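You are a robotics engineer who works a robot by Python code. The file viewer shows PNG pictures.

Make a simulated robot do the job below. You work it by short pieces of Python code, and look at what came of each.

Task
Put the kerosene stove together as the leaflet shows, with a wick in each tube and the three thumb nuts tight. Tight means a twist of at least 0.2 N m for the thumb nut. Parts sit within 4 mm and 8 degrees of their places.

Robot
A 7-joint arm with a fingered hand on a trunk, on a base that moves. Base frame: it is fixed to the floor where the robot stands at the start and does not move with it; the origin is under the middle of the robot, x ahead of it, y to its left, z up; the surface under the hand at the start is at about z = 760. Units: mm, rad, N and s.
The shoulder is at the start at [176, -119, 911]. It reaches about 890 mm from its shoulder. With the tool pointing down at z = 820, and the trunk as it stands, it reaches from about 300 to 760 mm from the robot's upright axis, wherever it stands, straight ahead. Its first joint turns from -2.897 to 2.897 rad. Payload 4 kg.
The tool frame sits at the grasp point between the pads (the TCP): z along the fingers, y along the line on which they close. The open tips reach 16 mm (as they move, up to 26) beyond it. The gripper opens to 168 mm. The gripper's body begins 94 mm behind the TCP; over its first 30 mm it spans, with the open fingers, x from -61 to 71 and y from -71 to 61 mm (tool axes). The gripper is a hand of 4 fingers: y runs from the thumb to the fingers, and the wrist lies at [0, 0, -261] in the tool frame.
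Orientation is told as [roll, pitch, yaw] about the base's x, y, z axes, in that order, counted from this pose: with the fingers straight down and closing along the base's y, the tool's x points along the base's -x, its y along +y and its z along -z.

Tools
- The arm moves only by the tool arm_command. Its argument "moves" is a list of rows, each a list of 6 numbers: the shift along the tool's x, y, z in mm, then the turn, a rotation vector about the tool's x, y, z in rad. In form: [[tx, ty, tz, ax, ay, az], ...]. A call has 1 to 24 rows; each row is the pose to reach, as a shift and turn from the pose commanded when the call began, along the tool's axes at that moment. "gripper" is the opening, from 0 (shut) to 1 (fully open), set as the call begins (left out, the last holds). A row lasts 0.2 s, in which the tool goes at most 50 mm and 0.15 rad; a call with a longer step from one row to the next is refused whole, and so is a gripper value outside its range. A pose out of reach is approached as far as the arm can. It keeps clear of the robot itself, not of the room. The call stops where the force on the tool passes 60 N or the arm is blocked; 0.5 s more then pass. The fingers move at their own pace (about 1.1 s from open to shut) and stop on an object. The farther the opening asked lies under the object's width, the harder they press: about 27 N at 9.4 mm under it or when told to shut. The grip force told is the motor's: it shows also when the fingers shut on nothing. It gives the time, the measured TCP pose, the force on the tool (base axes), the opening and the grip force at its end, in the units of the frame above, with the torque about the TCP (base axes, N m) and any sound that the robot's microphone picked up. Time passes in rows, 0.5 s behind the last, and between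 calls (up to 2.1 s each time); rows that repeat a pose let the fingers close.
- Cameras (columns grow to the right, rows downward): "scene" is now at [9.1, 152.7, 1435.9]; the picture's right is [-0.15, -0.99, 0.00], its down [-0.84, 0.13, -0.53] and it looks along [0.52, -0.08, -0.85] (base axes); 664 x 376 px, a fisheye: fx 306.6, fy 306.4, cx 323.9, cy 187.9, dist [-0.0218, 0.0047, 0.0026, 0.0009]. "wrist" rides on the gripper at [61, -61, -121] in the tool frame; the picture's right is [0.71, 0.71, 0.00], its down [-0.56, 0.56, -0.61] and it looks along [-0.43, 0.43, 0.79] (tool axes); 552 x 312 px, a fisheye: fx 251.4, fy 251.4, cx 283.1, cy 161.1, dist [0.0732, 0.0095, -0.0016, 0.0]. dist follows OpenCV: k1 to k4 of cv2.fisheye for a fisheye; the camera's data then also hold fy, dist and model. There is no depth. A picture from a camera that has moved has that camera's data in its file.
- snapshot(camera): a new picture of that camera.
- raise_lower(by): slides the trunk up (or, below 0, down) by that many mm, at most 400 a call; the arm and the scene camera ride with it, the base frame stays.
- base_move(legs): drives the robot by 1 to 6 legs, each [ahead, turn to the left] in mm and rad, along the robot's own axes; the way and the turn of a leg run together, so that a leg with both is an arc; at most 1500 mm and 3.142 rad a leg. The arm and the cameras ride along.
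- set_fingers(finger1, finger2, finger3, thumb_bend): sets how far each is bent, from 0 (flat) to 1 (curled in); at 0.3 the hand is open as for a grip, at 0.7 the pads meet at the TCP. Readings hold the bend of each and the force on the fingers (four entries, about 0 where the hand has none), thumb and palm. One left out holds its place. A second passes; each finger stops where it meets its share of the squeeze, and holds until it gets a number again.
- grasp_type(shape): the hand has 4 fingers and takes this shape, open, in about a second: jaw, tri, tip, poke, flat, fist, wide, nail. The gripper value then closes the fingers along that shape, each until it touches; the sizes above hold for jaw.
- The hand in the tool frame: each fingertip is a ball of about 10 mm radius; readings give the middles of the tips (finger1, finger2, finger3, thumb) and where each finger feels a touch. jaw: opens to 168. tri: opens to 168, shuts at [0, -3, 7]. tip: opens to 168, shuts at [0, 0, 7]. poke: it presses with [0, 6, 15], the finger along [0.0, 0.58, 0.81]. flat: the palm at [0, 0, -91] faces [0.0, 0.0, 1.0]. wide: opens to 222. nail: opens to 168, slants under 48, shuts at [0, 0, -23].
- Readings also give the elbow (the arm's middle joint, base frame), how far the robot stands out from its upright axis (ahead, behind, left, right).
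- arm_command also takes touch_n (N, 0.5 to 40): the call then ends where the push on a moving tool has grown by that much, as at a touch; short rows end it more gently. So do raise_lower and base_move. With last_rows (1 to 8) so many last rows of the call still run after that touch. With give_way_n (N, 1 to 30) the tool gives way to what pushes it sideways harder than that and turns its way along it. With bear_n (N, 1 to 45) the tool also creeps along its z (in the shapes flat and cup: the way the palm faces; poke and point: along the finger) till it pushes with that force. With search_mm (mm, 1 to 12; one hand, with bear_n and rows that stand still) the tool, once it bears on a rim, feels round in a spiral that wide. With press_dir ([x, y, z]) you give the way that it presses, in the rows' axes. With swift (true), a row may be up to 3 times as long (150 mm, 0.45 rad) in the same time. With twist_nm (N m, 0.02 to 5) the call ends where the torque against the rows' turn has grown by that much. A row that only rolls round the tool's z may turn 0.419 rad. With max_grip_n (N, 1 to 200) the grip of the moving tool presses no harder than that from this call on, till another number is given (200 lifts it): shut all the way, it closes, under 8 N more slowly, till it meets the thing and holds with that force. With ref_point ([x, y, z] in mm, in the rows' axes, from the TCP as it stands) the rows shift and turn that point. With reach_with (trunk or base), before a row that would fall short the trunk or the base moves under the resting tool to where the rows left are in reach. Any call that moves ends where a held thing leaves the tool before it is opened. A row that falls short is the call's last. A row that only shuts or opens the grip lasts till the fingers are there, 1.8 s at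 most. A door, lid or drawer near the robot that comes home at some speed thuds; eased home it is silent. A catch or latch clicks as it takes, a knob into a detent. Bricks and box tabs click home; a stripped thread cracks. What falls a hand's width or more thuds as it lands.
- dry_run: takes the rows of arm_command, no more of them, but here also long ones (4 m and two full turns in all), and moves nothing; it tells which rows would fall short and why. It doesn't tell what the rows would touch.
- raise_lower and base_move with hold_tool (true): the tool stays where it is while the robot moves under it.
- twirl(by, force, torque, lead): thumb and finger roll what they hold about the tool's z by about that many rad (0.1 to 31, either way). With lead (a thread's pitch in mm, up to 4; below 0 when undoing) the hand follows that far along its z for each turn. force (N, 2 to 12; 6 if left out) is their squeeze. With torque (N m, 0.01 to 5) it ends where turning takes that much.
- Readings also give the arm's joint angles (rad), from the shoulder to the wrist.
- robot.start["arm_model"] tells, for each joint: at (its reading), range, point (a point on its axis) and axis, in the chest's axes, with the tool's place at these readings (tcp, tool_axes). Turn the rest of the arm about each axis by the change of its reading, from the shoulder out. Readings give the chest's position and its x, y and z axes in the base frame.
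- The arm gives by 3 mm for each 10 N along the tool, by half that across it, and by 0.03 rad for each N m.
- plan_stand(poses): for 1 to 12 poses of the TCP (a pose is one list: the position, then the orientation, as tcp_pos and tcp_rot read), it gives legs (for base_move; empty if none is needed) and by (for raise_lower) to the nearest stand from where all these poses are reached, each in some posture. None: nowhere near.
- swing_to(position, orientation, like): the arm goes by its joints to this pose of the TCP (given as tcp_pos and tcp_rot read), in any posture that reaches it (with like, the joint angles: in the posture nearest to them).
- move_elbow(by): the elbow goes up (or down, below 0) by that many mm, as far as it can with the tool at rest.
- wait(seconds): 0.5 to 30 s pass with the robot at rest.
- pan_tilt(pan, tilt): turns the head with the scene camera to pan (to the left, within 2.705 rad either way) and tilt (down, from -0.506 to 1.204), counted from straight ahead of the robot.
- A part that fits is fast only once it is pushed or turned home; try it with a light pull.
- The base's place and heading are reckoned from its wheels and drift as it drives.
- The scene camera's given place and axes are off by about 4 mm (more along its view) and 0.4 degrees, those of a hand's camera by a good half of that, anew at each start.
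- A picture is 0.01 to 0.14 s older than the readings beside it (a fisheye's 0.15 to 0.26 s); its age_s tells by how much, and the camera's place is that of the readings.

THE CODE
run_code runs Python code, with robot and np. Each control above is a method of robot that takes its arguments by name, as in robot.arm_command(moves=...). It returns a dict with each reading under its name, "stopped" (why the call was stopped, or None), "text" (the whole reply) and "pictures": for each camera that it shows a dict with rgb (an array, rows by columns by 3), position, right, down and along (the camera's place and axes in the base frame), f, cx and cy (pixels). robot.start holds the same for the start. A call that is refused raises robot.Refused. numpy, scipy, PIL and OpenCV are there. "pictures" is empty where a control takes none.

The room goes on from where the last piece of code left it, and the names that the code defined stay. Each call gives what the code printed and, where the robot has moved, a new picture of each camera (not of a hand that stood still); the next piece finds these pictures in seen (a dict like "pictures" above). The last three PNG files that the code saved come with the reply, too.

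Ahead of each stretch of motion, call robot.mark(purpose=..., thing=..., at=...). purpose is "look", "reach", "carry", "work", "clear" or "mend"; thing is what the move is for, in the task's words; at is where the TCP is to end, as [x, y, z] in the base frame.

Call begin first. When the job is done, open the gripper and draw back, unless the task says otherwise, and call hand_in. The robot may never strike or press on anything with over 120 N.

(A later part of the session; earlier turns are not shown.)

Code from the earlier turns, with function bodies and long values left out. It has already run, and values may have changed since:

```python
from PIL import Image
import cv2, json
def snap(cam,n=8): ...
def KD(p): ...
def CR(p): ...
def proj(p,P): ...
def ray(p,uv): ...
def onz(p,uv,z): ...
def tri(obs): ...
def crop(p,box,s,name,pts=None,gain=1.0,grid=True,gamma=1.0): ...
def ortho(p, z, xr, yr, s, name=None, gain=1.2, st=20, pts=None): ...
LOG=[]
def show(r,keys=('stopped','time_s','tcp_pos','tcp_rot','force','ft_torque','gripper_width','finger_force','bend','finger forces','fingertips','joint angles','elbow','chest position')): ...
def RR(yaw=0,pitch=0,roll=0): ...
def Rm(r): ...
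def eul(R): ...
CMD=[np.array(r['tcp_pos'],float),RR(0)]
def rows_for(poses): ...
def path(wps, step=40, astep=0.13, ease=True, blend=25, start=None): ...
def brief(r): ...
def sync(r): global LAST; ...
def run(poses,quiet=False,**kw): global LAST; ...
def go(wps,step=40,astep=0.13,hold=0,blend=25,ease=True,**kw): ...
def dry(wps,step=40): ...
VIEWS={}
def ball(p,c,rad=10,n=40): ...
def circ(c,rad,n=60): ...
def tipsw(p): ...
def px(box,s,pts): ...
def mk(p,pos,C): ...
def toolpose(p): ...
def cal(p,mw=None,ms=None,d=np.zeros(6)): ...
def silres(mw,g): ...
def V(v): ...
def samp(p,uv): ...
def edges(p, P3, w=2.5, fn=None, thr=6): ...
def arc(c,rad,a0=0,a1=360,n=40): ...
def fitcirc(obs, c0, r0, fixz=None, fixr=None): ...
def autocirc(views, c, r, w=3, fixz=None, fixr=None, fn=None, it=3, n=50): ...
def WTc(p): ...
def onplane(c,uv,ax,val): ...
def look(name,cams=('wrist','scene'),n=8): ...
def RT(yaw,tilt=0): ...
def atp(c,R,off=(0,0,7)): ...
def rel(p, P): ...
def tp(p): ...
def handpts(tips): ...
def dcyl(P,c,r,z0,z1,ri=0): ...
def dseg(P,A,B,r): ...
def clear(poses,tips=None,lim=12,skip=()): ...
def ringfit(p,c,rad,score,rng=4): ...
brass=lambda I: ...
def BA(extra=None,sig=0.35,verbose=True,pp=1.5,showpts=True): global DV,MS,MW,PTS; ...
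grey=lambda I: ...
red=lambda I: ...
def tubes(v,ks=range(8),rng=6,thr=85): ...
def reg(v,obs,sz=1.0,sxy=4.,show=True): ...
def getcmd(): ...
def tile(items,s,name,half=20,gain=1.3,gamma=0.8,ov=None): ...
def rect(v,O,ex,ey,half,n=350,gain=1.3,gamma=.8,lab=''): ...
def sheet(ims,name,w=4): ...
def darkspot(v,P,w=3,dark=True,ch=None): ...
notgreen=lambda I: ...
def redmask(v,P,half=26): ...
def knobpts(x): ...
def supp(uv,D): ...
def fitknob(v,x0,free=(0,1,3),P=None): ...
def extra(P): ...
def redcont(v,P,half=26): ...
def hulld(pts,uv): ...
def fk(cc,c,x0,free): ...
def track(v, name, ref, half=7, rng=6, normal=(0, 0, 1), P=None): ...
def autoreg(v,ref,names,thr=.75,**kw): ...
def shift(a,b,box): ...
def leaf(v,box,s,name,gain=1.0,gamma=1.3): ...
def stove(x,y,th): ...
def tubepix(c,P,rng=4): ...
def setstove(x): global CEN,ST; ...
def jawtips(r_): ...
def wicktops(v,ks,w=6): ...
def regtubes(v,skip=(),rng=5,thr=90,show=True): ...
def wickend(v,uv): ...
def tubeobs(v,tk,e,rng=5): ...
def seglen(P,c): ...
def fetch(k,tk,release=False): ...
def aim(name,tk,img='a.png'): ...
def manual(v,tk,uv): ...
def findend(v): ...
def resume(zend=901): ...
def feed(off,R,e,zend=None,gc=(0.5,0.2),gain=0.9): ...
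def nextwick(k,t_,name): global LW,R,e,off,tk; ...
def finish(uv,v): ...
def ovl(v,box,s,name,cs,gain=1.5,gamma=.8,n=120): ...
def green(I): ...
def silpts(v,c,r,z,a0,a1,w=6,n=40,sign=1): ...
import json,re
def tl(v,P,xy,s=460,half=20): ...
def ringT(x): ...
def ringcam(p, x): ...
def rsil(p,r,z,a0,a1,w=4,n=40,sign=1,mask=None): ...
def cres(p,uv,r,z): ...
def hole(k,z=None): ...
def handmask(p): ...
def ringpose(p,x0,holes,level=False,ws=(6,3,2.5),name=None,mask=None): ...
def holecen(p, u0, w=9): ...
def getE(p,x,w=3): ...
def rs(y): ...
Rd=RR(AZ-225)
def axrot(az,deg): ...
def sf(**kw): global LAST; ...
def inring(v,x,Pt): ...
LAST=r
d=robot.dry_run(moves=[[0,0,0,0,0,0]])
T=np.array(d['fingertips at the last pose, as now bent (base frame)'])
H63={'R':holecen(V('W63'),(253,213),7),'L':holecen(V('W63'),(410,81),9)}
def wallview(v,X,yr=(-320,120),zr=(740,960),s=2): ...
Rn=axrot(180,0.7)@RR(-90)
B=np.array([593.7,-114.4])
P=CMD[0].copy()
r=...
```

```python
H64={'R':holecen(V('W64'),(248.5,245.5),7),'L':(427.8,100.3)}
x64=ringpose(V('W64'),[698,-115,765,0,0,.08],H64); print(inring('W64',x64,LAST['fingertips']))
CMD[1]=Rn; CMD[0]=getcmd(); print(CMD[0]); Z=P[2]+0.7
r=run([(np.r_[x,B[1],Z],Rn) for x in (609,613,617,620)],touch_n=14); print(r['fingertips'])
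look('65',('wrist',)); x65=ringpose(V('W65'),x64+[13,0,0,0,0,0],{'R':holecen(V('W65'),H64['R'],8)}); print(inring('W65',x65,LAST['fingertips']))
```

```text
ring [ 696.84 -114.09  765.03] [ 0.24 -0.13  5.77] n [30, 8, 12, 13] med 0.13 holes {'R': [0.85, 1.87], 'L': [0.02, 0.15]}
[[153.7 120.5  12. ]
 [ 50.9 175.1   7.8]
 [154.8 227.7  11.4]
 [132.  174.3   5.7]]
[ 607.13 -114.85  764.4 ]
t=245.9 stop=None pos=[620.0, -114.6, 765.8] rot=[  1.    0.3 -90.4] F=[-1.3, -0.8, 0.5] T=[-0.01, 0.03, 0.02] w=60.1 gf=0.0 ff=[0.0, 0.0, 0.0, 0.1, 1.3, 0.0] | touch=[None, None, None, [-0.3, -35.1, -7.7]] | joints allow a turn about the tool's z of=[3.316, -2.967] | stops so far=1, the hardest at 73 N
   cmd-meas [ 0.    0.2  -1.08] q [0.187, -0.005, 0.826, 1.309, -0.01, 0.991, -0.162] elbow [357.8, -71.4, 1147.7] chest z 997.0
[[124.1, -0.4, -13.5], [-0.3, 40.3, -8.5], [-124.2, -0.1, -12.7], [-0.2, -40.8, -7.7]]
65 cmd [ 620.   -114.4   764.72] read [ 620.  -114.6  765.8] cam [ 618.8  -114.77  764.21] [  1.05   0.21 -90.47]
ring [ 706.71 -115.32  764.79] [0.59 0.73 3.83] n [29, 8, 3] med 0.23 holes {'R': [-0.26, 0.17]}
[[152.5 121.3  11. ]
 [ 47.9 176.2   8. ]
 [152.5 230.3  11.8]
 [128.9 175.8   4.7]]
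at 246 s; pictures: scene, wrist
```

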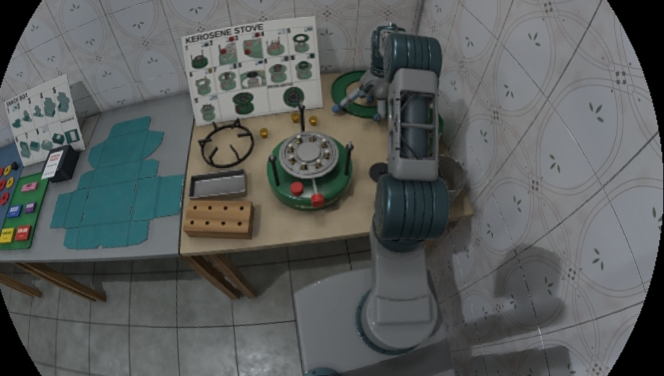

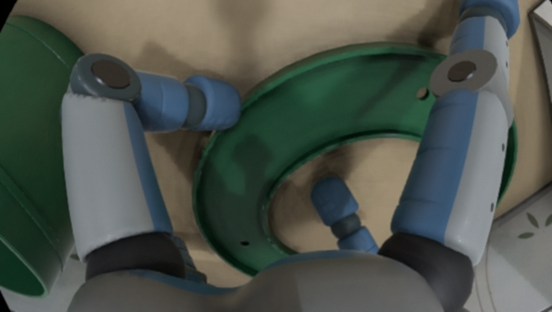

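```python
r=run([(np.r_[x,B[1],Z],Rn) for x in np.arange(624,648,3.)],touch_n=7); print(r['fingertips'])
look('66',('wrist',)); x66=ringpose(V('W66'),x65+[14,0,0,0,0,0],{'R':holecen(V('W66'),(245,243),8),'L':holecen(V('W66'),(423,94),8)},name='a.png'); print(inring('W66',x66,LAST['fingertips']))
```

```text
t=246.9 stop=stopped in row 2: the force on the tool changed by as much as was asked; the commanded pose now lies on the row's line, as far along as the tool got pos=[620.0, -114.2, 765.7] rot=[  1.2   0.3 -90.4] F=[0.2, 0.2, 1.0] T=[0.01, 0.01, 0.02] w=59.4 gf=0.1 ff=[0.0, 0.1, 0.0, 0.1, 0.4, 0.1] | touch=[None, None, None, [0.1, -31.8, -8.4]] | joints allow a turn about the tool's z of=[3.316, -2.967] | stops so far=1, the hardest at 73 N | stopped in row 2=the force on the tool changed by as much as was asked; the commanded pose now lies on the row's line, as far along as the tool got
   cmd-meas [0. 0. 0.] q [0.187, -0.005, 0.827, 1.304, -0.012, 0.993, -0.162] elbow [357.8, -71.4, 1147.7] chest z 997.0
[[124.1, -0.4, -13.5], [-0.3, 40.3, -8.5], [-124.2, -0.1, -12.7], [0.5, -38.6, -7.7]]
66 cmd [ 620.  -114.2  765.7] read [ 620.  -114.2  765.7] cam [ 620.45 -114.9   765.49] [  1.02   0.19 -90.46]
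ring [ 710.76 -115.52  765.79] [ 0.25 -0.27  5.97] n [28, 8, 11, 17] med 0.13 holes {'R': [0.05, 1.54], 'L': [0.02, 0.84]}
[[153.7 119.8  13.5]
 [ 50.1 174.    9.1]
 [153.8 227.5  13. ]
 [129.  173.4   7.3]]
at 247 s; pictures: scene, wrist, a.png
```

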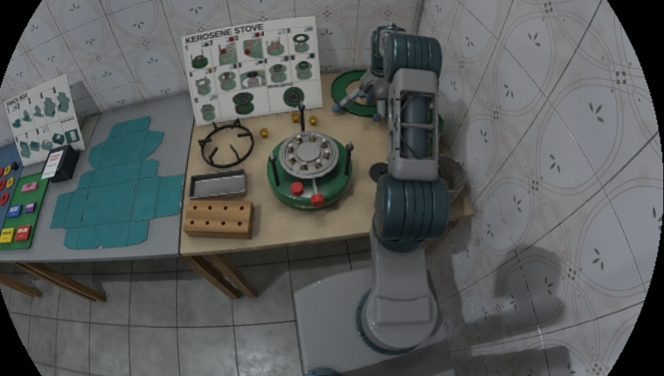

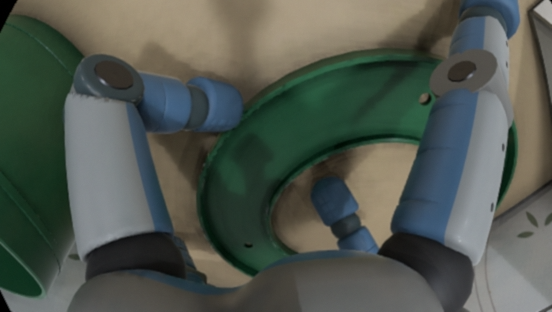

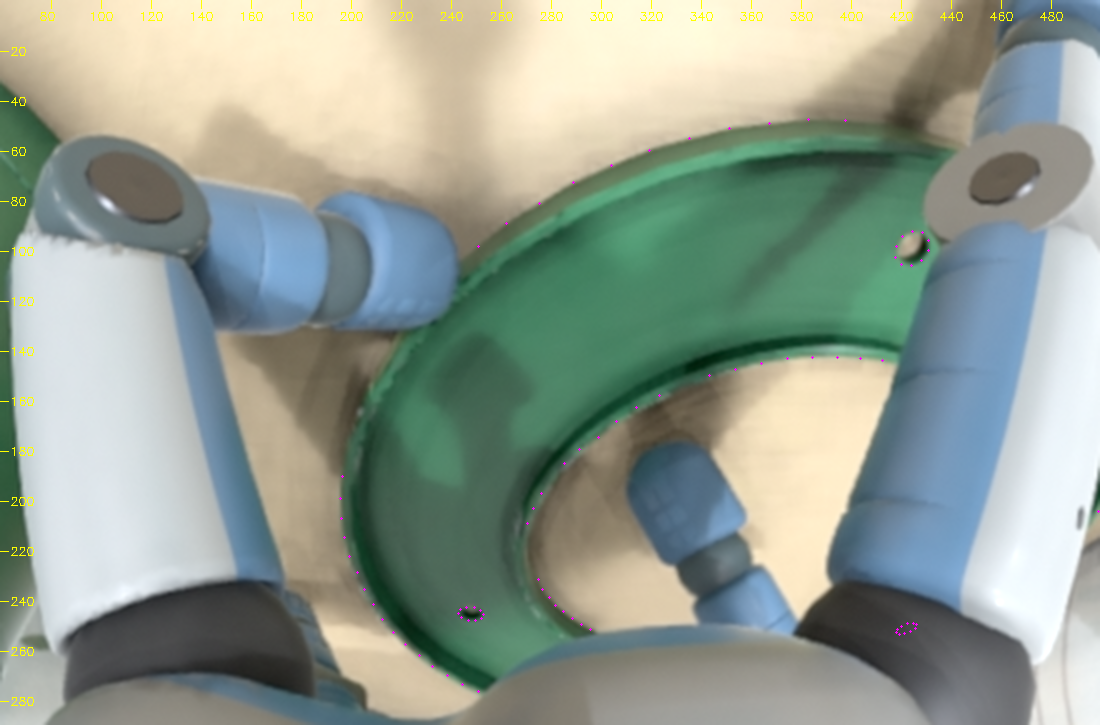

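```python
CMD[1]=Rn; CMD[0]=getcmd(); print(CMD[0])
r=run([(np.r_[x,B[1],Z-0.4],Rn) for x in (622,624,624,624)]); print(r['fingertips'])
look('67',('wrist',)); x67=ringpose(V('W67'),x66+[2,0,0,0,0,0],{'R':holecen(V('W67'),(245,243),8),'L':holecen(V('W67'),(423,94),8)},name='a.png'); print(inring('W67',x67,LAST['fingertips']))
```

```text
[ 619.83 -114.28  764.9 ]
t=247.7 stop=None pos=[625.1, -114.6, 764.5] rot=[  1.2   0.3 -90.4] F=[0.1, 0.7, -0.2] T=[0.0, -0.03, -0.02] w=59.4 gf=0.0 ff=[0.0, 0.0, 0.0, 0.0, 0.7, 0.0] | mean force=[-0.48, 0.28, 0.5] | touch=[None, None, None, [-0.8, -34.2, -7.5]] | joints allow a turn about the tool's z of=[3.316, -2.967] | stops so far=1, the hardest at 73 N
   cmd-meas [-1.1   0.2  -0.18] q [0.187, -0.005, 0.845, 1.276, -0.012, 1.004, -0.162] elbow [359.5, -70.1, 1145.1] chest z 997.1
[[124.1, -0.4, -13.5], [-0.3, 40.3, -8.5], [-124.2, -0.1, -12.7], [0.4, -40.5, -7.2]]
67 cmd [ 624.   -114.4   764.32] read [ 625.1 -114.6  764.5] cam [ 623.17 -116.19  763.9 ] [  1.06   0.13 -90.43]
ring [ 709.94 -116.04  765.52] [ 0.21 -0.37  6.01] n [30, 8, 12, 17] med 0.28 holes {'R': [0.22, 0.64], 'L': [0.08, 0.96]}
[[151.1 118.9  12.3]
 [ 46.6 174.9   7.9]
 [152.3 228.7  11.8]
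 [127.4 173.7   5.6]]
at 248 s; pictures: scene, wrist, a.png
```

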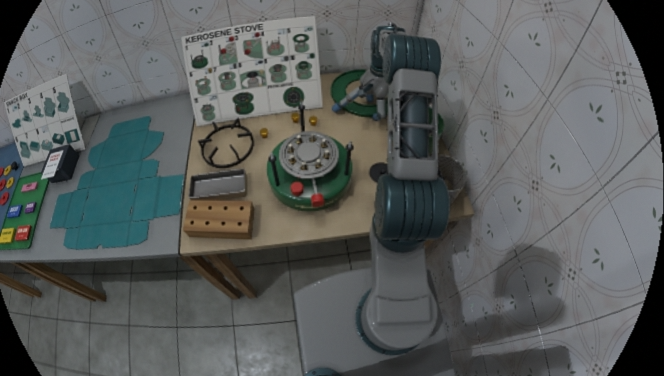

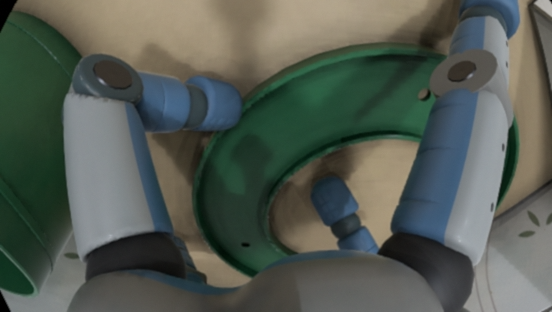

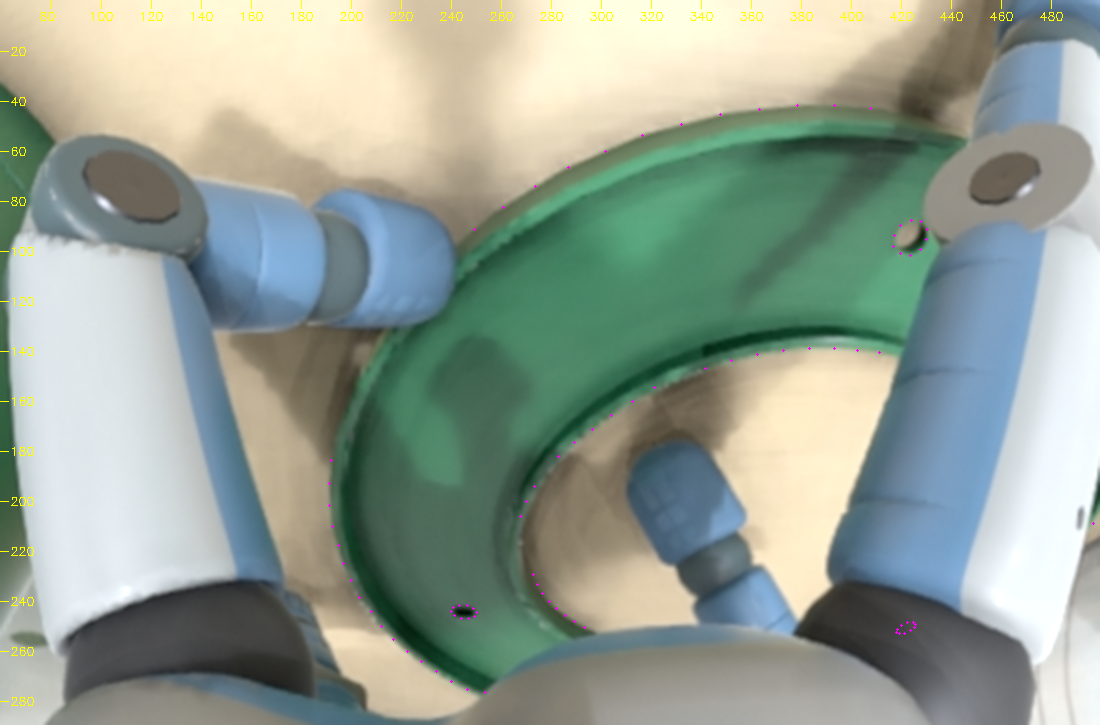

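```python
P0=CMD[0].copy()
r=run([(P0,Rn)]*8,bear_n=8,press_dir=[0,1,0]); print(r['text'])
CMD[1]=Rn; CMD[0]=getcmd(); print(CMD[0])
look('68',('wrist',)); x68=ringpose(V('W68'),x67+[CMD[0][0]-P0[0]-3,0,0,0,0,0],{'R':holecen(V('W68'),(244,243),8),'L':holecen(V('W68'),(422,93),9)},name='a.png'); print(inring('W68',x68,LAST['fingertips']))
```

```text
t=249.6 stop=None pos=[635.1, -114.7, 764.9] rot=[  1.    0.2 -90.4] F=[-2.5, 0.5, 0.8] T=[0.04, 0.06, -0.03] w=59.4 gf=0.0 ff=[0.1, 0.0, 0.1, 0.0, 2.6, 0.0] | mean force=[-1.57, 0.04, 1.13] | touch=[None, None, None, [0.7, -35.6, -6.6]] | joints allow a turn about the tool's z of=[3.316, -2.967] | stops so far=1, the hardest at 73 N
   cmd-meas [0. 0. 0.] q [0.183, -0.005, 0.89, 1.189, -0.012, 1.049, -0.159] elbow [366.2, -67.4, 1133.9] chest z 997.1
time_s: 249.6
tcp_pos: [635.1, -114.7, 764.9]
tcp_rot: [0.017, 0.004, -1.578]
force: [-2.5, 0.5, 0.8]
mean force: [-1.57, 0.04, 1.13]
ft_torque: [0.04, 0.06, -0.03]
gripper_width: 59.4
finger_force: 0.0
shape: nail
bend: [0.04, 0.58, 0.04, 0.45]
finger forces: [0.1, 0.0, 0.1, 0.0, 2.6, 0.0]
fingertips: [[124.1, -0.4, -13.5], [-0.3, 40.3, -8.5], [-124.2, -0.1, -12.7], [0.2, -41.4, -8.3]]
touch: [-, -, -, [0.7, -35.6, -6.6]]
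joint angles: [0.183, -0.005, 0.89, 1.189, -0.012, 1.049, -0.159]
elbow: [366.2, -67.4, 1133.9]
joints allow a turn about the tool's z of: [3.316, -2.967]
trunk travel left (down, up): [-481.0, 109.0]
robot x, y, heading: [-81.8, -0.8, 0.008]
stands out: [809.0, 255.0, 267.0, 267.0]
chest position: [-78.8, -0.2, 997.1]
chest axes: [[1.0, 0.0011, 0.0], [-0.0011, 1.0, 0.0], [0.0, 0.0, 1.0]]
head pan, tilt: [-0.148, 1.012]
stops so far: 1, the hardest at 73 N
[ 636.53 -114.95  764.76]
68 cmd [ 636.53 -114.95  764.76] read [ 635.1 -114.7  764.9] cam [ 634.28 -116.01  765.37] [  0.85   0.24 -90.39]
ring [ 721.56 -115.45  764.84] [ 0.3  -0.21  6.15] n [28, 8, 12, 19] med 0.15 holes {'R': [0.1, 0.42], 'L': [0.08, 1.14]}
[[151.1 119.   14.2]
 [ 47.1 175.2   9.8]
 [152.9 228.5  13.7]
 [128.8 173.9   8.7]]
at 250 s; pictures: scene, wrist, a.png
```

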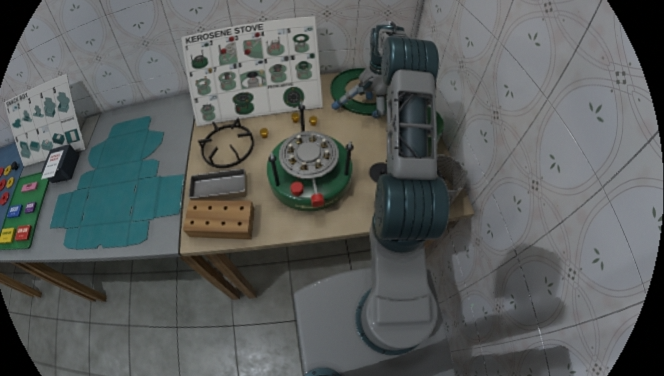

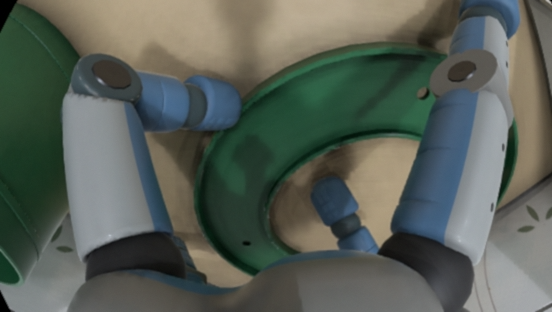

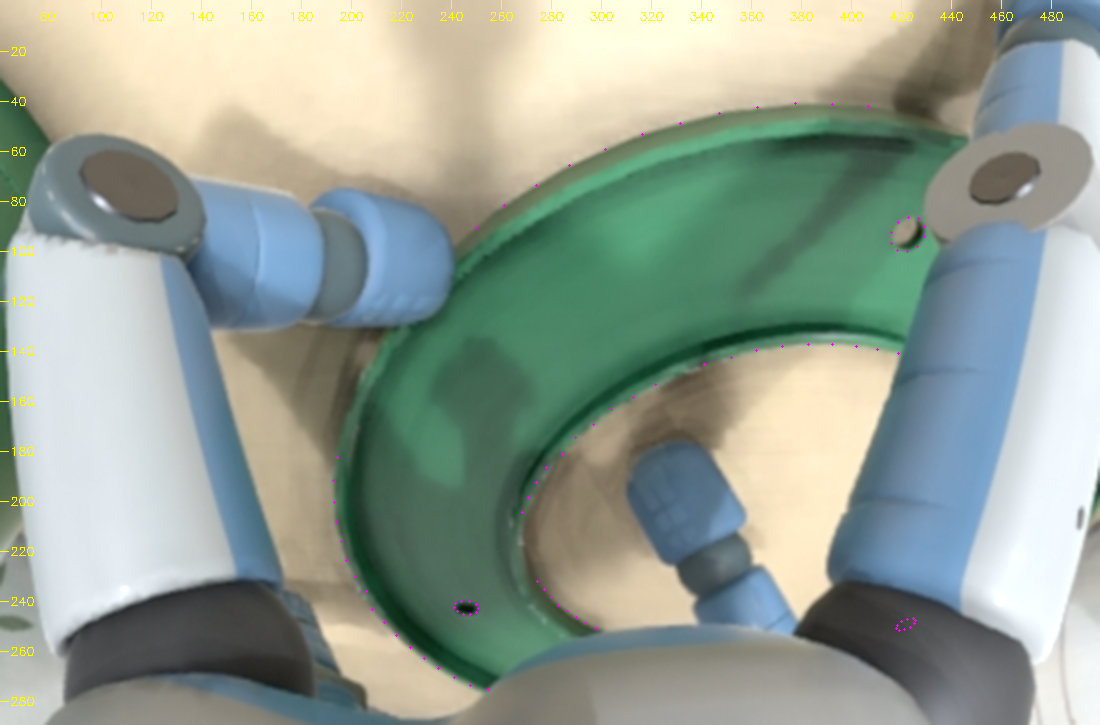

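```python
P0=np.array([CMD[0][0]-0.5,-114.6,763.0])
r=run([(P0,Rn)],quiet=True); brief(r)
PIV=np.array([841.,-115.,760.5])
def tipped(P,R,deg): Q=axrot(0,deg); return (PIV+Q@(P-PIV),Q@R)
ps=[(P0,Rn)]*3+[tipped(P0,Rn,a_) for a_ in (0.3,0.9,1.8,3,4.2,5.4,6.6,7.6,8.2,8.4,8.4)]
robot.mark(purpose='work',thing='top ring',at=[float(a) for a in ps[-1][0]])
r=run(ps,bear_n=8,press_dir=[0,1,0]); print(r['fingertips'])
CMD[1]=ps[-1][1]; CMD[0]=getcmd(); print(CMD[0],ps[-1][0])
look('69'); crop(VIEWS['W69'],(60,0,500,290),2.5,'a.png',gain=1.6,gamma=.8)
```

```text
t=250.2 stop=None pos=[635.2, -113.8, 764.5] rot=[  1.    0.2 -90.4] F=[-4.2, 0.7, 1.4] T=[-0.01, 0.01, 0.03] w=59.9 gf=0.1 ff=[0.0, 0.1, 0.0, 0.0, 3.5, 0.0] | touch=[None, None, None, [0.1, -35.3, -8.3]] | joints allow a turn about the tool's z of=[3.316, -2.967] | stops so far=1, the hardest at 73 N
t=253.2 stop=None pos=[650.4, -113.7, 791.5] rot=[ -7.1   0.5 -90.1] F=[-0.3, -0.5, 0.8] T=[0.03, -0.03, -0.04] w=59.9 gf=0.1 ff=[0.1, 0.0, 0.0, 0.1, 0.1, 0.2] | out of reach, approached as far as the arm can=row 13 (row 13: the arm can't take that pose from this posture; short by 1.0 mm and 0.0 rad) | joints allow a turn about the tool's z of=[3.316, -3.142] | stops so far=1, the hardest at 73 N
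   cmd-meas [0. 0. 0.] q [0.19, -0.054, 1.187, 0.552, 0.168, 1.529, -0.298] elbow [400.0, -66.6, 1061.9] chest z 997.1
[[124.1, -0.4, -13.5], [-0.3, 40.3, -8.5], [-124.2, -0.1, -12.7], [0.1, -39.0, -7.1]]
[ 650.4  -114.93  792.17] [ 638.6  -114.6   792.92]
69 cmd [ 650.4  -114.93  792.17] read [ 650.4 -113.7  791.5] cam [ 648.2  -114.03  791.14] [ -7.14   0.59 -90.17]
at 253 s; pictures: scene, wrist, a.png
```

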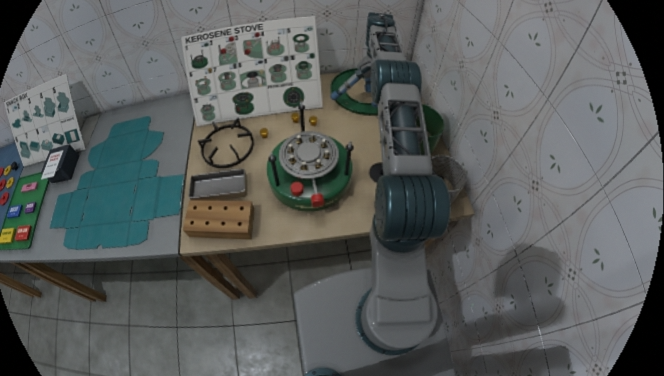

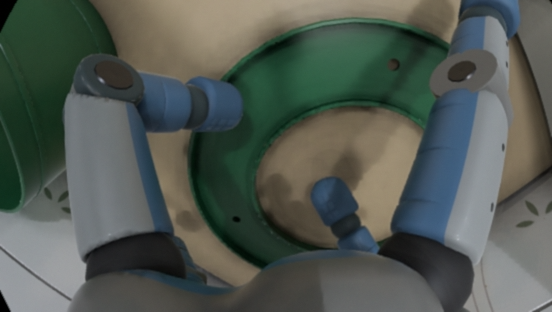

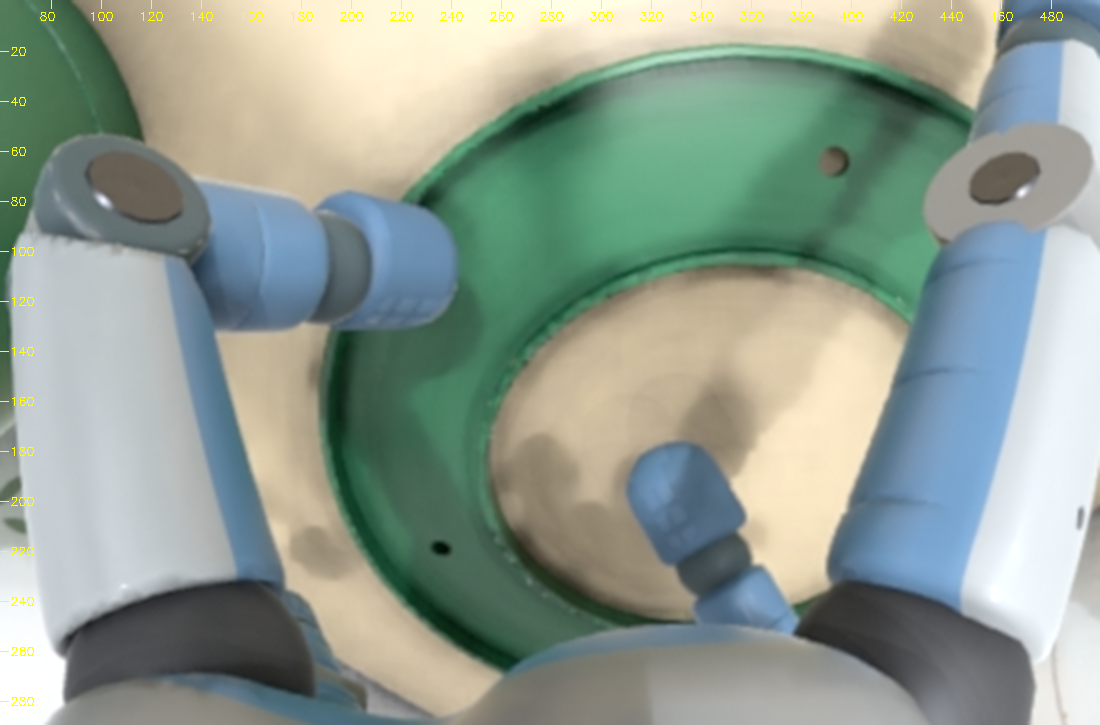

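```python
for l in LOG:
    tm=float(re.search(r'time_s: (\S+)',l).group(1)); q=re.search(r'joint angles: (\[.*\])',l); b=re.search(r'robot x, y, heading: (\[.*\])',l); c=re.search(r'chest position: (\[.*\])',l)
    if tm<45 and q: print(tm,q.group(1),b.group(1),c.group(1))
H69={'R':holecen(V('W69'),(236,218.5),7),'L':holecen(V('W69'),(393,64),10)}
x69=ringpose(V('W69'),x68,H69)
crop(VIEWS['S69'],(330,100,500,290),6,'a.png',gain=1.6,gamma=.8)
crop(VIEWS['S49'],(330,100,500,290),6,'b.png',gain=1.6,gamma=.8)
```

```text
5.4 [0.688, -0.878, -0.044, 1.967, 0.003, 1.216, -1.176] [-0.7, 4.6, 0.001] [-0.8, 0.3, 992.0]
8.4 [0.712, -0.888, 0.086, 2.173, 0.005, 0.881, -1.155] [-0.7, 4.6, 0.001] [-0.9, 0.2, 992.0]
9.9 [0.709, -0.944, 0.15, 2.334, 0.061, 0.55, -1.127] [-0.7, 4.6, 0.001] [-0.9, 0.2, 992.0]
17.4 [0.026, -1.503, -0.545, 2.531, 0.305, 1.152, -0.164] [-0.7, 4.6, 0.001] [1.4, 0.3, 989.2]
18.9 [0.154, -1.564, -0.405, 2.543, 0.225, 0.997, -0.141] [-0.7, 4.6, 0.001] [0.9, 0.0, 990.1]
19.6 [0.143, -1.573, -0.386, 2.557, 0.216, 0.967, -0.112] [-0.7, 4.6, 0.001] [0.2, -0.6, 992.7]
21.8 [0.159, -1.573, -0.353, 2.578, 0.199, 0.909, -0.105] [-0.7, 4.6, 0.001] [0.8, 0.3, 997.0]
23.1 [0.166, -1.585, -0.34, 2.576, 0.197, 0.901, -0.099] [-0.7, 4.6, 0.001] [0.8, 0.3, 997.0]
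25.8 [0.319, -1.768, -0.344, 2.372, 0.274, 1.108, -0.159] [-0.7, 4.6, 0.001] [0.8, 0.2, 996.8]
28.6 [0.419, -1.815, -0.206, 2.381, 0.215, 0.963, -0.141] [-0.7, 4.6, 0.001] [0.7, 0.0, 997.2]
31.1 [0.407, -1.799, -0.18, 2.382, 0.206, 0.935, -0.136] [-0.7, 4.6, 0.001] [0.7, 0.3, 997.0]
32.7 [0.396, -1.958, -0.34, 2.039, 0.806, 1.403, -0.721] [-0.7, 4.6, 0.001] [0.8, 0.2, 997.2]
39.2 [0.688, -0.881, 0.585, 1.463, 0.0, 1.094, -1.422] [-81.8, -0.7, 0.008] [-78.5, 0.3, 995.1]
40.7 [0.696, -0.892, 0.663, 1.529, 0.002, 0.949, -1.361] [-81.8, -0.7, 0.008] [-78.4, 0.3, 995.1]
ring [ 720.1  -114.19  764.96] [-0.13  0.4   6.1 ] n [22, 17, 20, 24] med 0.22 holes {'R': [-0.51, -0.04], 'L': [-0.11, 0.15]}
at 253 s; pictures: a.png, b.png
```

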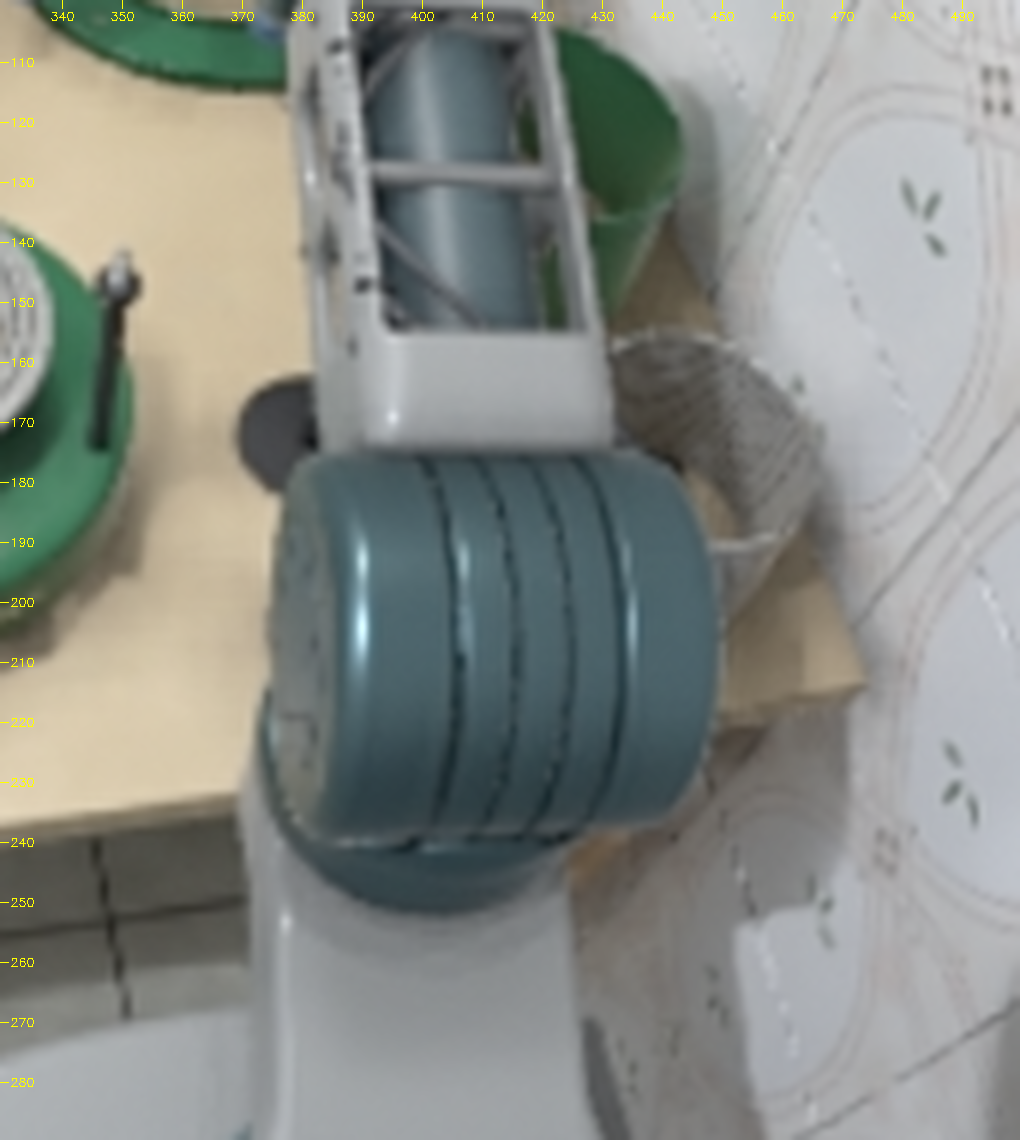

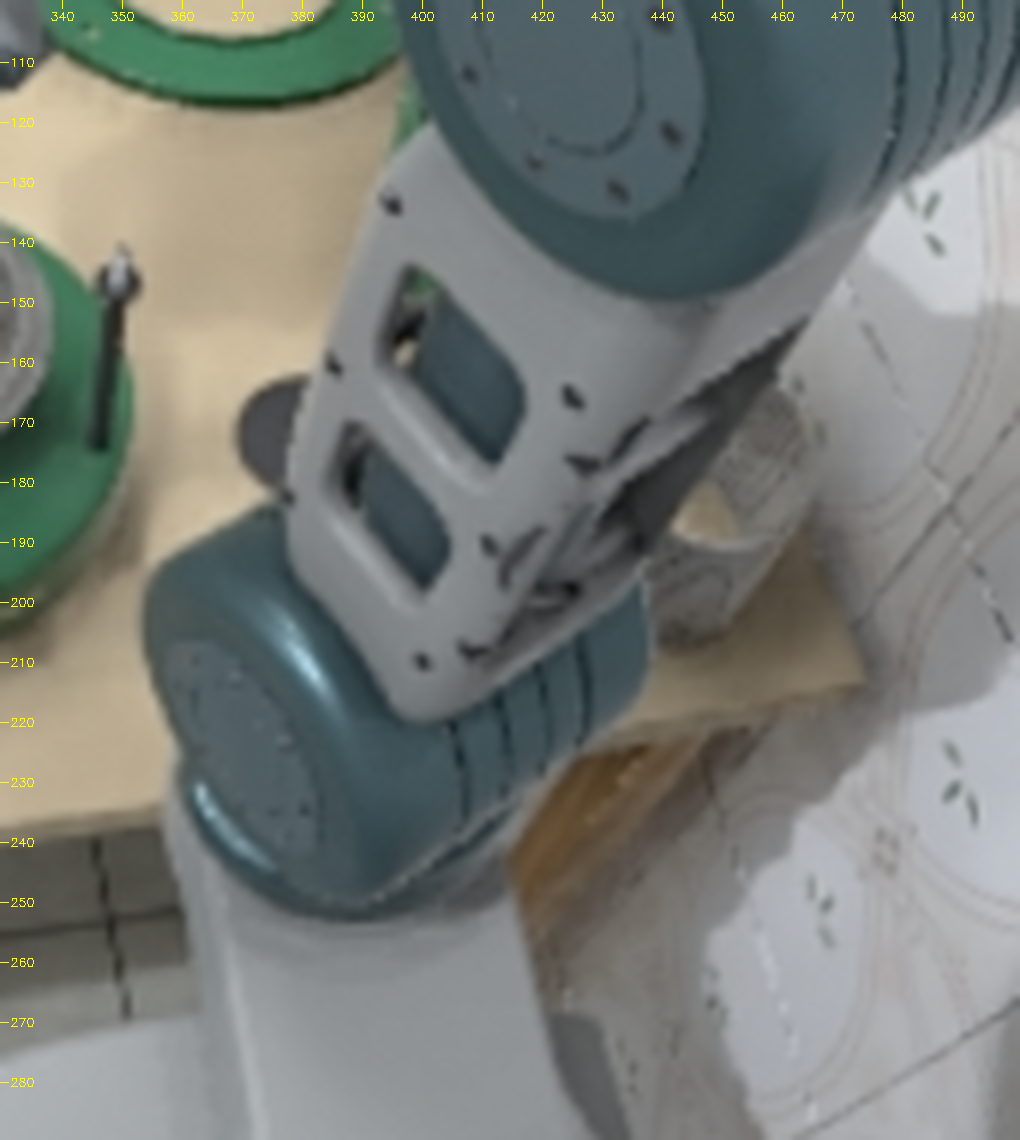

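```python
TAU=14.; Rt_=axrot(0,TAU)@RR(-90)
TH=np.array([0,-40,7.])
hov=atp([588,-115,792],Rt_,TH); print(hov[0])
robot.mark(purpose='mend',thing='top ring',at=[float(a) for a in atp([588,-115,770.2],Rt_,TH)[0]])
r=robot.base_move(legs=[[50,0]],hold_tool=True); LAST=r; LOG.append(r['text']); brief(r); print(r['robot x, y, heading'],r['chest position'],r['joint angles'])
CMD[1]=Rm(LAST); CMD[0]=getcmd(); print(CMD[0])
```

```text
[ 628.51 -115.    789.12]
t=255.0 stop=None pos=[650.0, -115.3, 793.0] rot=[ -6.9   0.6 -90.2] F=[-0.2, 0.0, 0.0] T=[0.01, -0.01, -0.02] w=59.9 gf=0.1 ff=[0.0, 0.1, 0.0, 0.0, 0.1, 0.0] | stops so far=1, the hardest at 73 N
[-31.3, 1.6, 0.001] [-29.2, 0.8, 996.2] [0.157, 0.024, 0.855, 1.162, 0.037, 1.246, -0.215]
[ 649.79 -115.57  791.65]
at 255 s; pictures: scene, wrist
```

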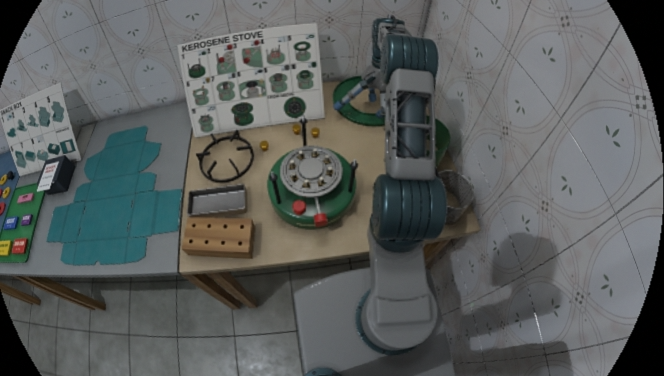

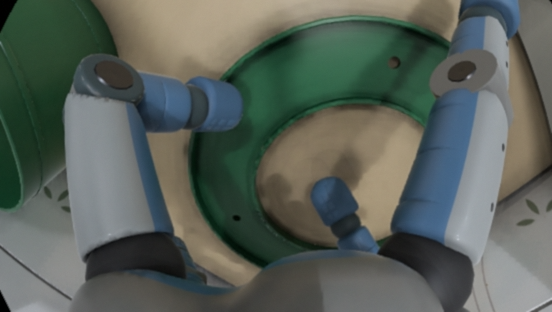

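```python
r=go([hov],20,gripper=0.30); print(r['fingertips'])
r=sf(thumb_bend=0.555)
look('70'); crop(VIEWS['W70'],(60,0,500,290),2.5,'a.png',gain=1.6,gamma=.8)
def ringauto(v,x0,keys=('L','R'),**kw):
    p=V(v); x=ringpose(p,x0,{},**{k:a for k,a in kw.items() if k!='name'}); q=ringcam(p,x); H={}
    for k in keys:
        u=proj(q,hole(k)); d=np.linalg.norm(q['position']-hole(k)); H[k]=holecen(p,u,max(6,7*251/d))
    return ringpose(p,x,H,**kw)
x70=ringauto('W70',x69,name='a.png'); print(inring('W70',x70,LAST['fingertips']))
```

```text
t=255.8 stop=None pos=[627.9, -114.6, 788.6] rot=[-14.    0.1 -89.7] F=[-0.9, 0.9, -0.2] T=[-0.04, -0.01, 0.03] w=53.2 gf=2.5 ff=[0.0, 0.0, 0.0, 0.0, 0.0, 0.1] | joints allow a turn about the tool's z of=[4.189, -3.84] | stops so far=1, the hardest at 73 N
   cmd-meas [ 0.61 -0.4   0.52] q [0.175, -0.03, 0.913, 1.087, 0.185, 1.379, -0.326] elbow [416.5, -60.7, 1129.2] chest z 996.2
[[123.3, 0.3, -12.1], [0.0, 31.7, -17.8], [-122.7, 0.4, -11.2], [0.7, -34.3, -17.8]]
t=257.2 stop=None pos=[628.1, -114.6, 788.4] rot=[-14.    0.1 -89.7] F=[-0.4, -0.1, 0.7] T=[-0.01, 0.01, -0.01] w=116.2 gf=0.2 ff=[0.1, 0.0, 0.0, 0.1, 0.0, 0.1] | mean force=[0.17, 0.21, -0.05] | stops so far=1, the hardest at 73 N
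[[123.3, 0.3, -12.1], [-0.6, 32.1, -17.9], [-123.5, 0.0, -12.8], [0.0, -40.2, 6.0]] [0.05, 0.63, 0.06, 0.55]
70 cmd [ 628.51 -115.    789.12] read [ 628.1 -114.6  788.4] cam [ 627.14 -114.82  790.37] [-13.93   0.02 -89.76]
ring [ 720.86 -115.42  767.03] [ 0.3  -0.25  6.1 ] n [32, 8, 20, 20] med 0.3 holes {}
ring [ 720.82 -115.46  766.99] [ 0.31 -0.31  6.48] n [32, 8, 20, 20] med 0.28 holes {'L': [2.41, 2.59], 'R': [-0.0, 0.1]}
[[153.8 119.7  34.9]
 [ 58.  173.2  33.3]
 [152.1 227.3  36.9]
 [134.  173.3  27.9]]
at 257 s; pictures: scene, wrist, a.png
```

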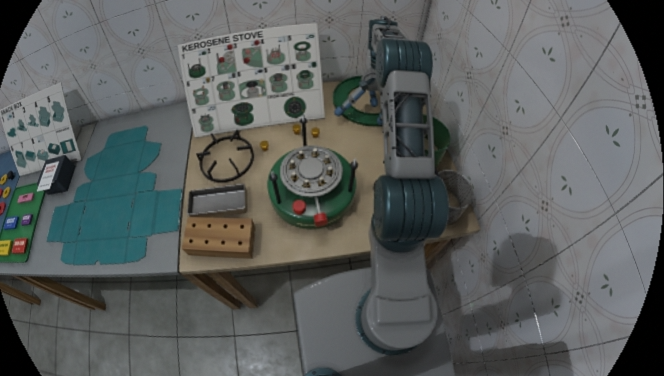

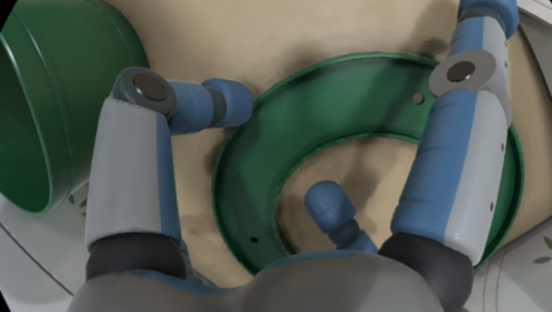

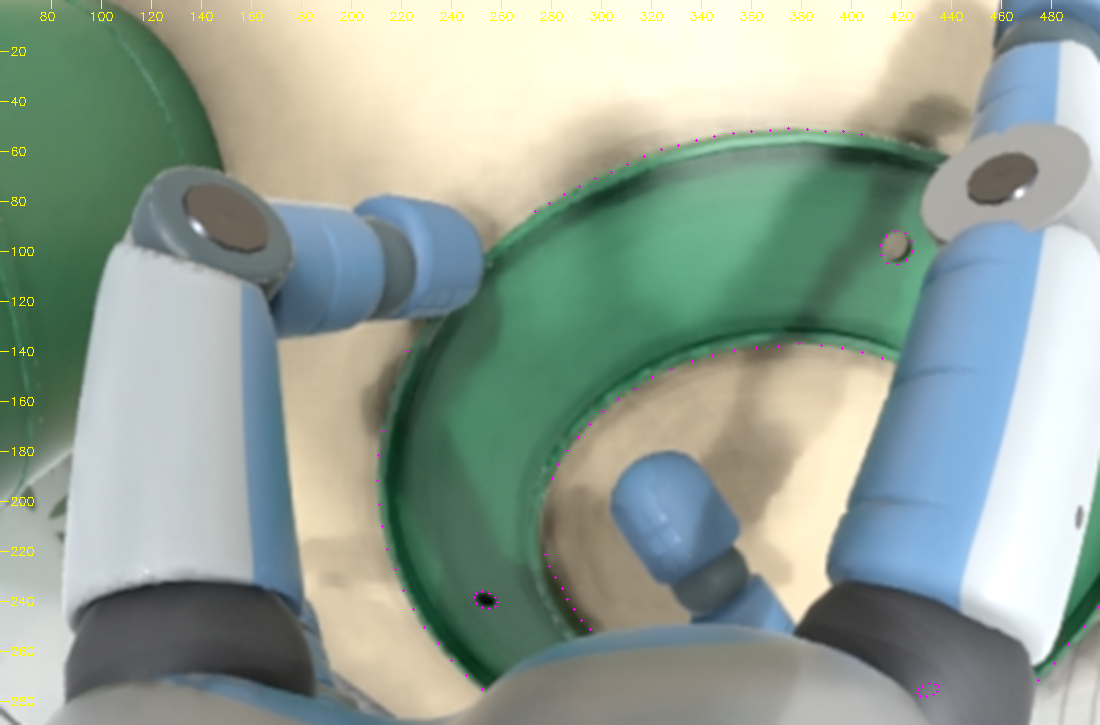

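```python
B=hov[0][:2]+[0,-0.4]
r=run([(np.r_[B,z],Rt_) for z in (782,776)],quiet=True)
r=run([(np.r_[B,z],Rt_) for z in np.arange(773,760,-2)],touch_n=3); print(r['fingertips'])
CMD[1]=Rt_; CMD[0]=getcmd(); print(CMD[0]); P0=CMD[0]+[0,0,-0.5]
pd=[float(a) for a in Rt_.T@np.array([1,0,0])]
if r['stopped'] and P0[2]<770:
    robot.mark(purpose='work',thing='top ring',at=[float(P0[0]+5),float(P0[1]),float(P0[2]+22)])
    r=run([(P0+[2,0,0],Rt_)]+[(P0+[4,0,0],Rt_)]*5,bear_n=10,press_dir=pd); print(r['fingertips'])
    CMD[1]=Rt_; CMD[0]=getcmd(); print(CMD[0])
    look('71',('wrist',)); x71=ringauto('W71',x70,name='a.png'); print(inring('W71',x71,LAST['fingertips']),inring('W71',x71,[t_ for t_ in LAST['touch'] if t_]))
```

```text
t=259.9 stop=stopped in row 6: the force on the tool changed by as much as was asked; the commanded pose now lies on the row's line, as far along as the tool got pos=[627.8, -114.6, 767.8] rot=[-14.1   0.  -89.7] F=[0.6, -0.8, 1.7] T=[0.0, 0.12, 0.04] w=116.6 gf=1.8 ff=[0.1, 0.0, 0.0, 0.1, 2.7, 0.0] | touch=[None, None, None, [0.4, -42.7, 17.8]] | joints allow a turn about the tool's z of=[4.189, -3.84] | stops so far=1, the hardest at 73 N | stopped in row 6=the force on the tool changed by as much as was asked; the commanded pose now lies on the row's line, as far along as the tool got
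   cmd-meas [0. 0. 0.] q [0.169, -0.019, 0.953, 1.096, 0.159, 1.333, -0.305] elbow [427.0, -63.7, 1117.0] chest z 996.1
[[123.3, 0.3, -12.1], [-0.6, 32.1, -17.9], [-123.5, 0.0, -12.8], [0.2, -40.8, 7.6]]
[ 628.66 -114.85  766.7 ]
t=261.7 stop=None pos=[637.4, -114.4, 766.3] rot=[-14.6   0.1 -89.9] F=[-11.3, 0.1, 0.7] T=[0.0, -0.14, 0.06] w=116.6 gf=4.5 ff=[0.0, 0.0, 0.0, 0.0, 9.0, 0.0] | mean force=[-7.51, 0.21, 3.09] | touch=[None, None, None, [-0.7, -37.8, 4.6]] | joints allow a turn about the tool's z of=[4.014, -3.665] | stops so far=1, the hardest at 73 N
   cmd-meas [0. 0. 0.] q [0.176, -0.037, 1.023, 0.97, 0.195, 1.398, -0.33] elbow [435.3, -63.6, 1103.5] chest z 996.2
[[123.3, 0.3, -12.1], [-0.6, 32.1, -17.9], [-123.4, 0.0, -12.0], [-0.1, -42.4, 6.6]]
[ 642.53 -114.8   766.31]
71 cmd [ 642.53 -114.8   766.31] read [ 637.4 -114.4  766.3] cam [ 639.68 -115.02  765.61] [-14.21   0.11 -89.95]
ring [ 724.08 -115.66  766.24] [ 0.15 -0.59  6.48] n [38, 6, 15] med 0.2 holes {}
ring [ 724.11 -115.57  766.23] [ 0.1  -0.55  6.48] n [38, 6, 15] med 0.27 holes {'L': [-0.06, 2.03], 'R': [-0.96, -0.04]}
[[148.1 116.8  11.8]
 [ 48.8 173.5   9.3]
 [147.3 230.   11.8]
 [127.1 173.3   4.6]] [[122.2 173.6   5.4]]
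at 262 s; pictures: scene, wrist, a.png
```

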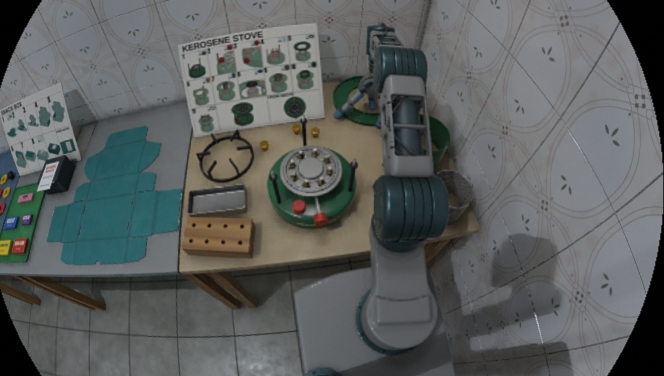

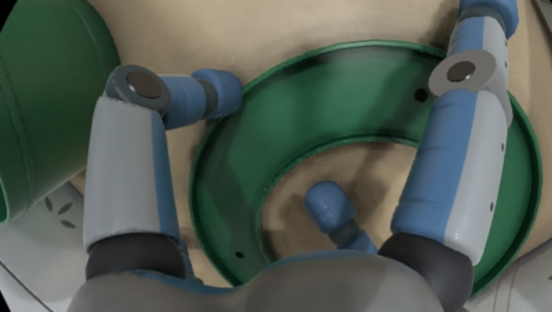

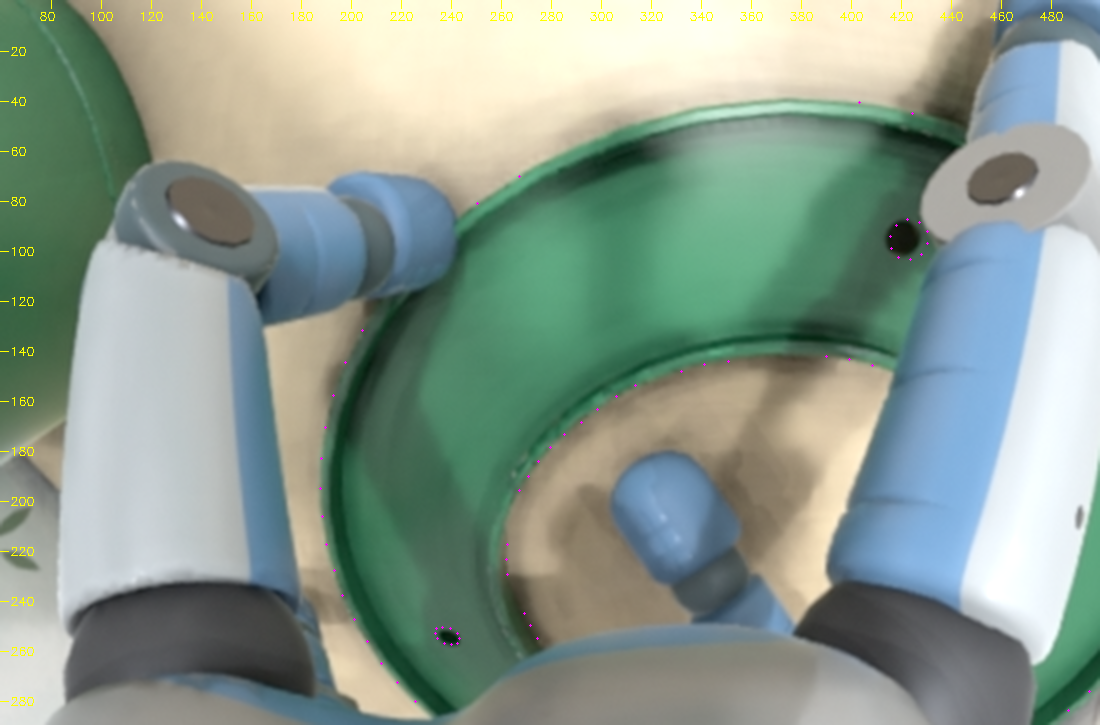

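```python
P1=CMD[0].copy()
r=run([(P1+[0,0,dz],Rt_) for dz in (1,3,5.5,8,8,8)]); print(r['fingertips'])
look('72',('wrist',)); x72=ringauto('W72',x71+[0,0,4,0,.03,0],name='a.png'); print(inring('W72',x72,LAST['fingertips']),inring('W72',x72,[t_ for t_ in LAST['touch'] if t_]))
```

```text
t=263.7 stop=None pos=[637.8, -115.2, 772.4] rot=[-14.3   0.1 -90.1] F=[-12.3, 1.4, -1.0] T=[-0.01, -0.06, -0.02] w=116.7 gf=6.3 ff=[0.1, 0.0, 0.0, 0.1, 12.4, 0.1] | mean force=[-13.16, -0.32, -1.54] | touch=[None, None, None, [-0.1, -37.9, 7.1]] | joints allow a turn about the tool's z of=[3.84, -3.665] | stops so far=1, the hardest at 73 N
   cmd-meas [4.73 0.4  1.91] q [0.178, -0.038, 1.009, 0.974, 0.201, 1.405, -0.333] elbow [433.0, -65.0, 1104.1] chest z 996.2
[[124.5, -0.7, -12.2], [-0.6, 32.1, -17.9], [-123.4, 0.0, -12.0], [0.4, -41.6, 7.2]]
72 cmd [ 642.53 -114.8   774.31] read [ 637.8 -115.2  772.4] cam [ 637.02 -114.26  773.39] [-14.39   0.15 -90.  ]
ring [ 721.23 -115.21  767.67] [0.26 0.34 6.48] n [36, 5, 20, 18] med 0.26 holes {}
ring [ 721.22 -115.15  767.61] [0.22 0.33 7.4 ] n [37, 5, 20, 18] med 0.26 holes {'L': [-0.03, 0.4], 'R': [-0.38, 0.64]}
[[149.8 115.8  17.1]
 [ 48.7 172.2  14.9]
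 [147.  229.   17.1]
 [126.3 172.    8.4]] [[122.7 172.2   7.6]]
at 264 s; pictures: scene, wrist, a.png
```

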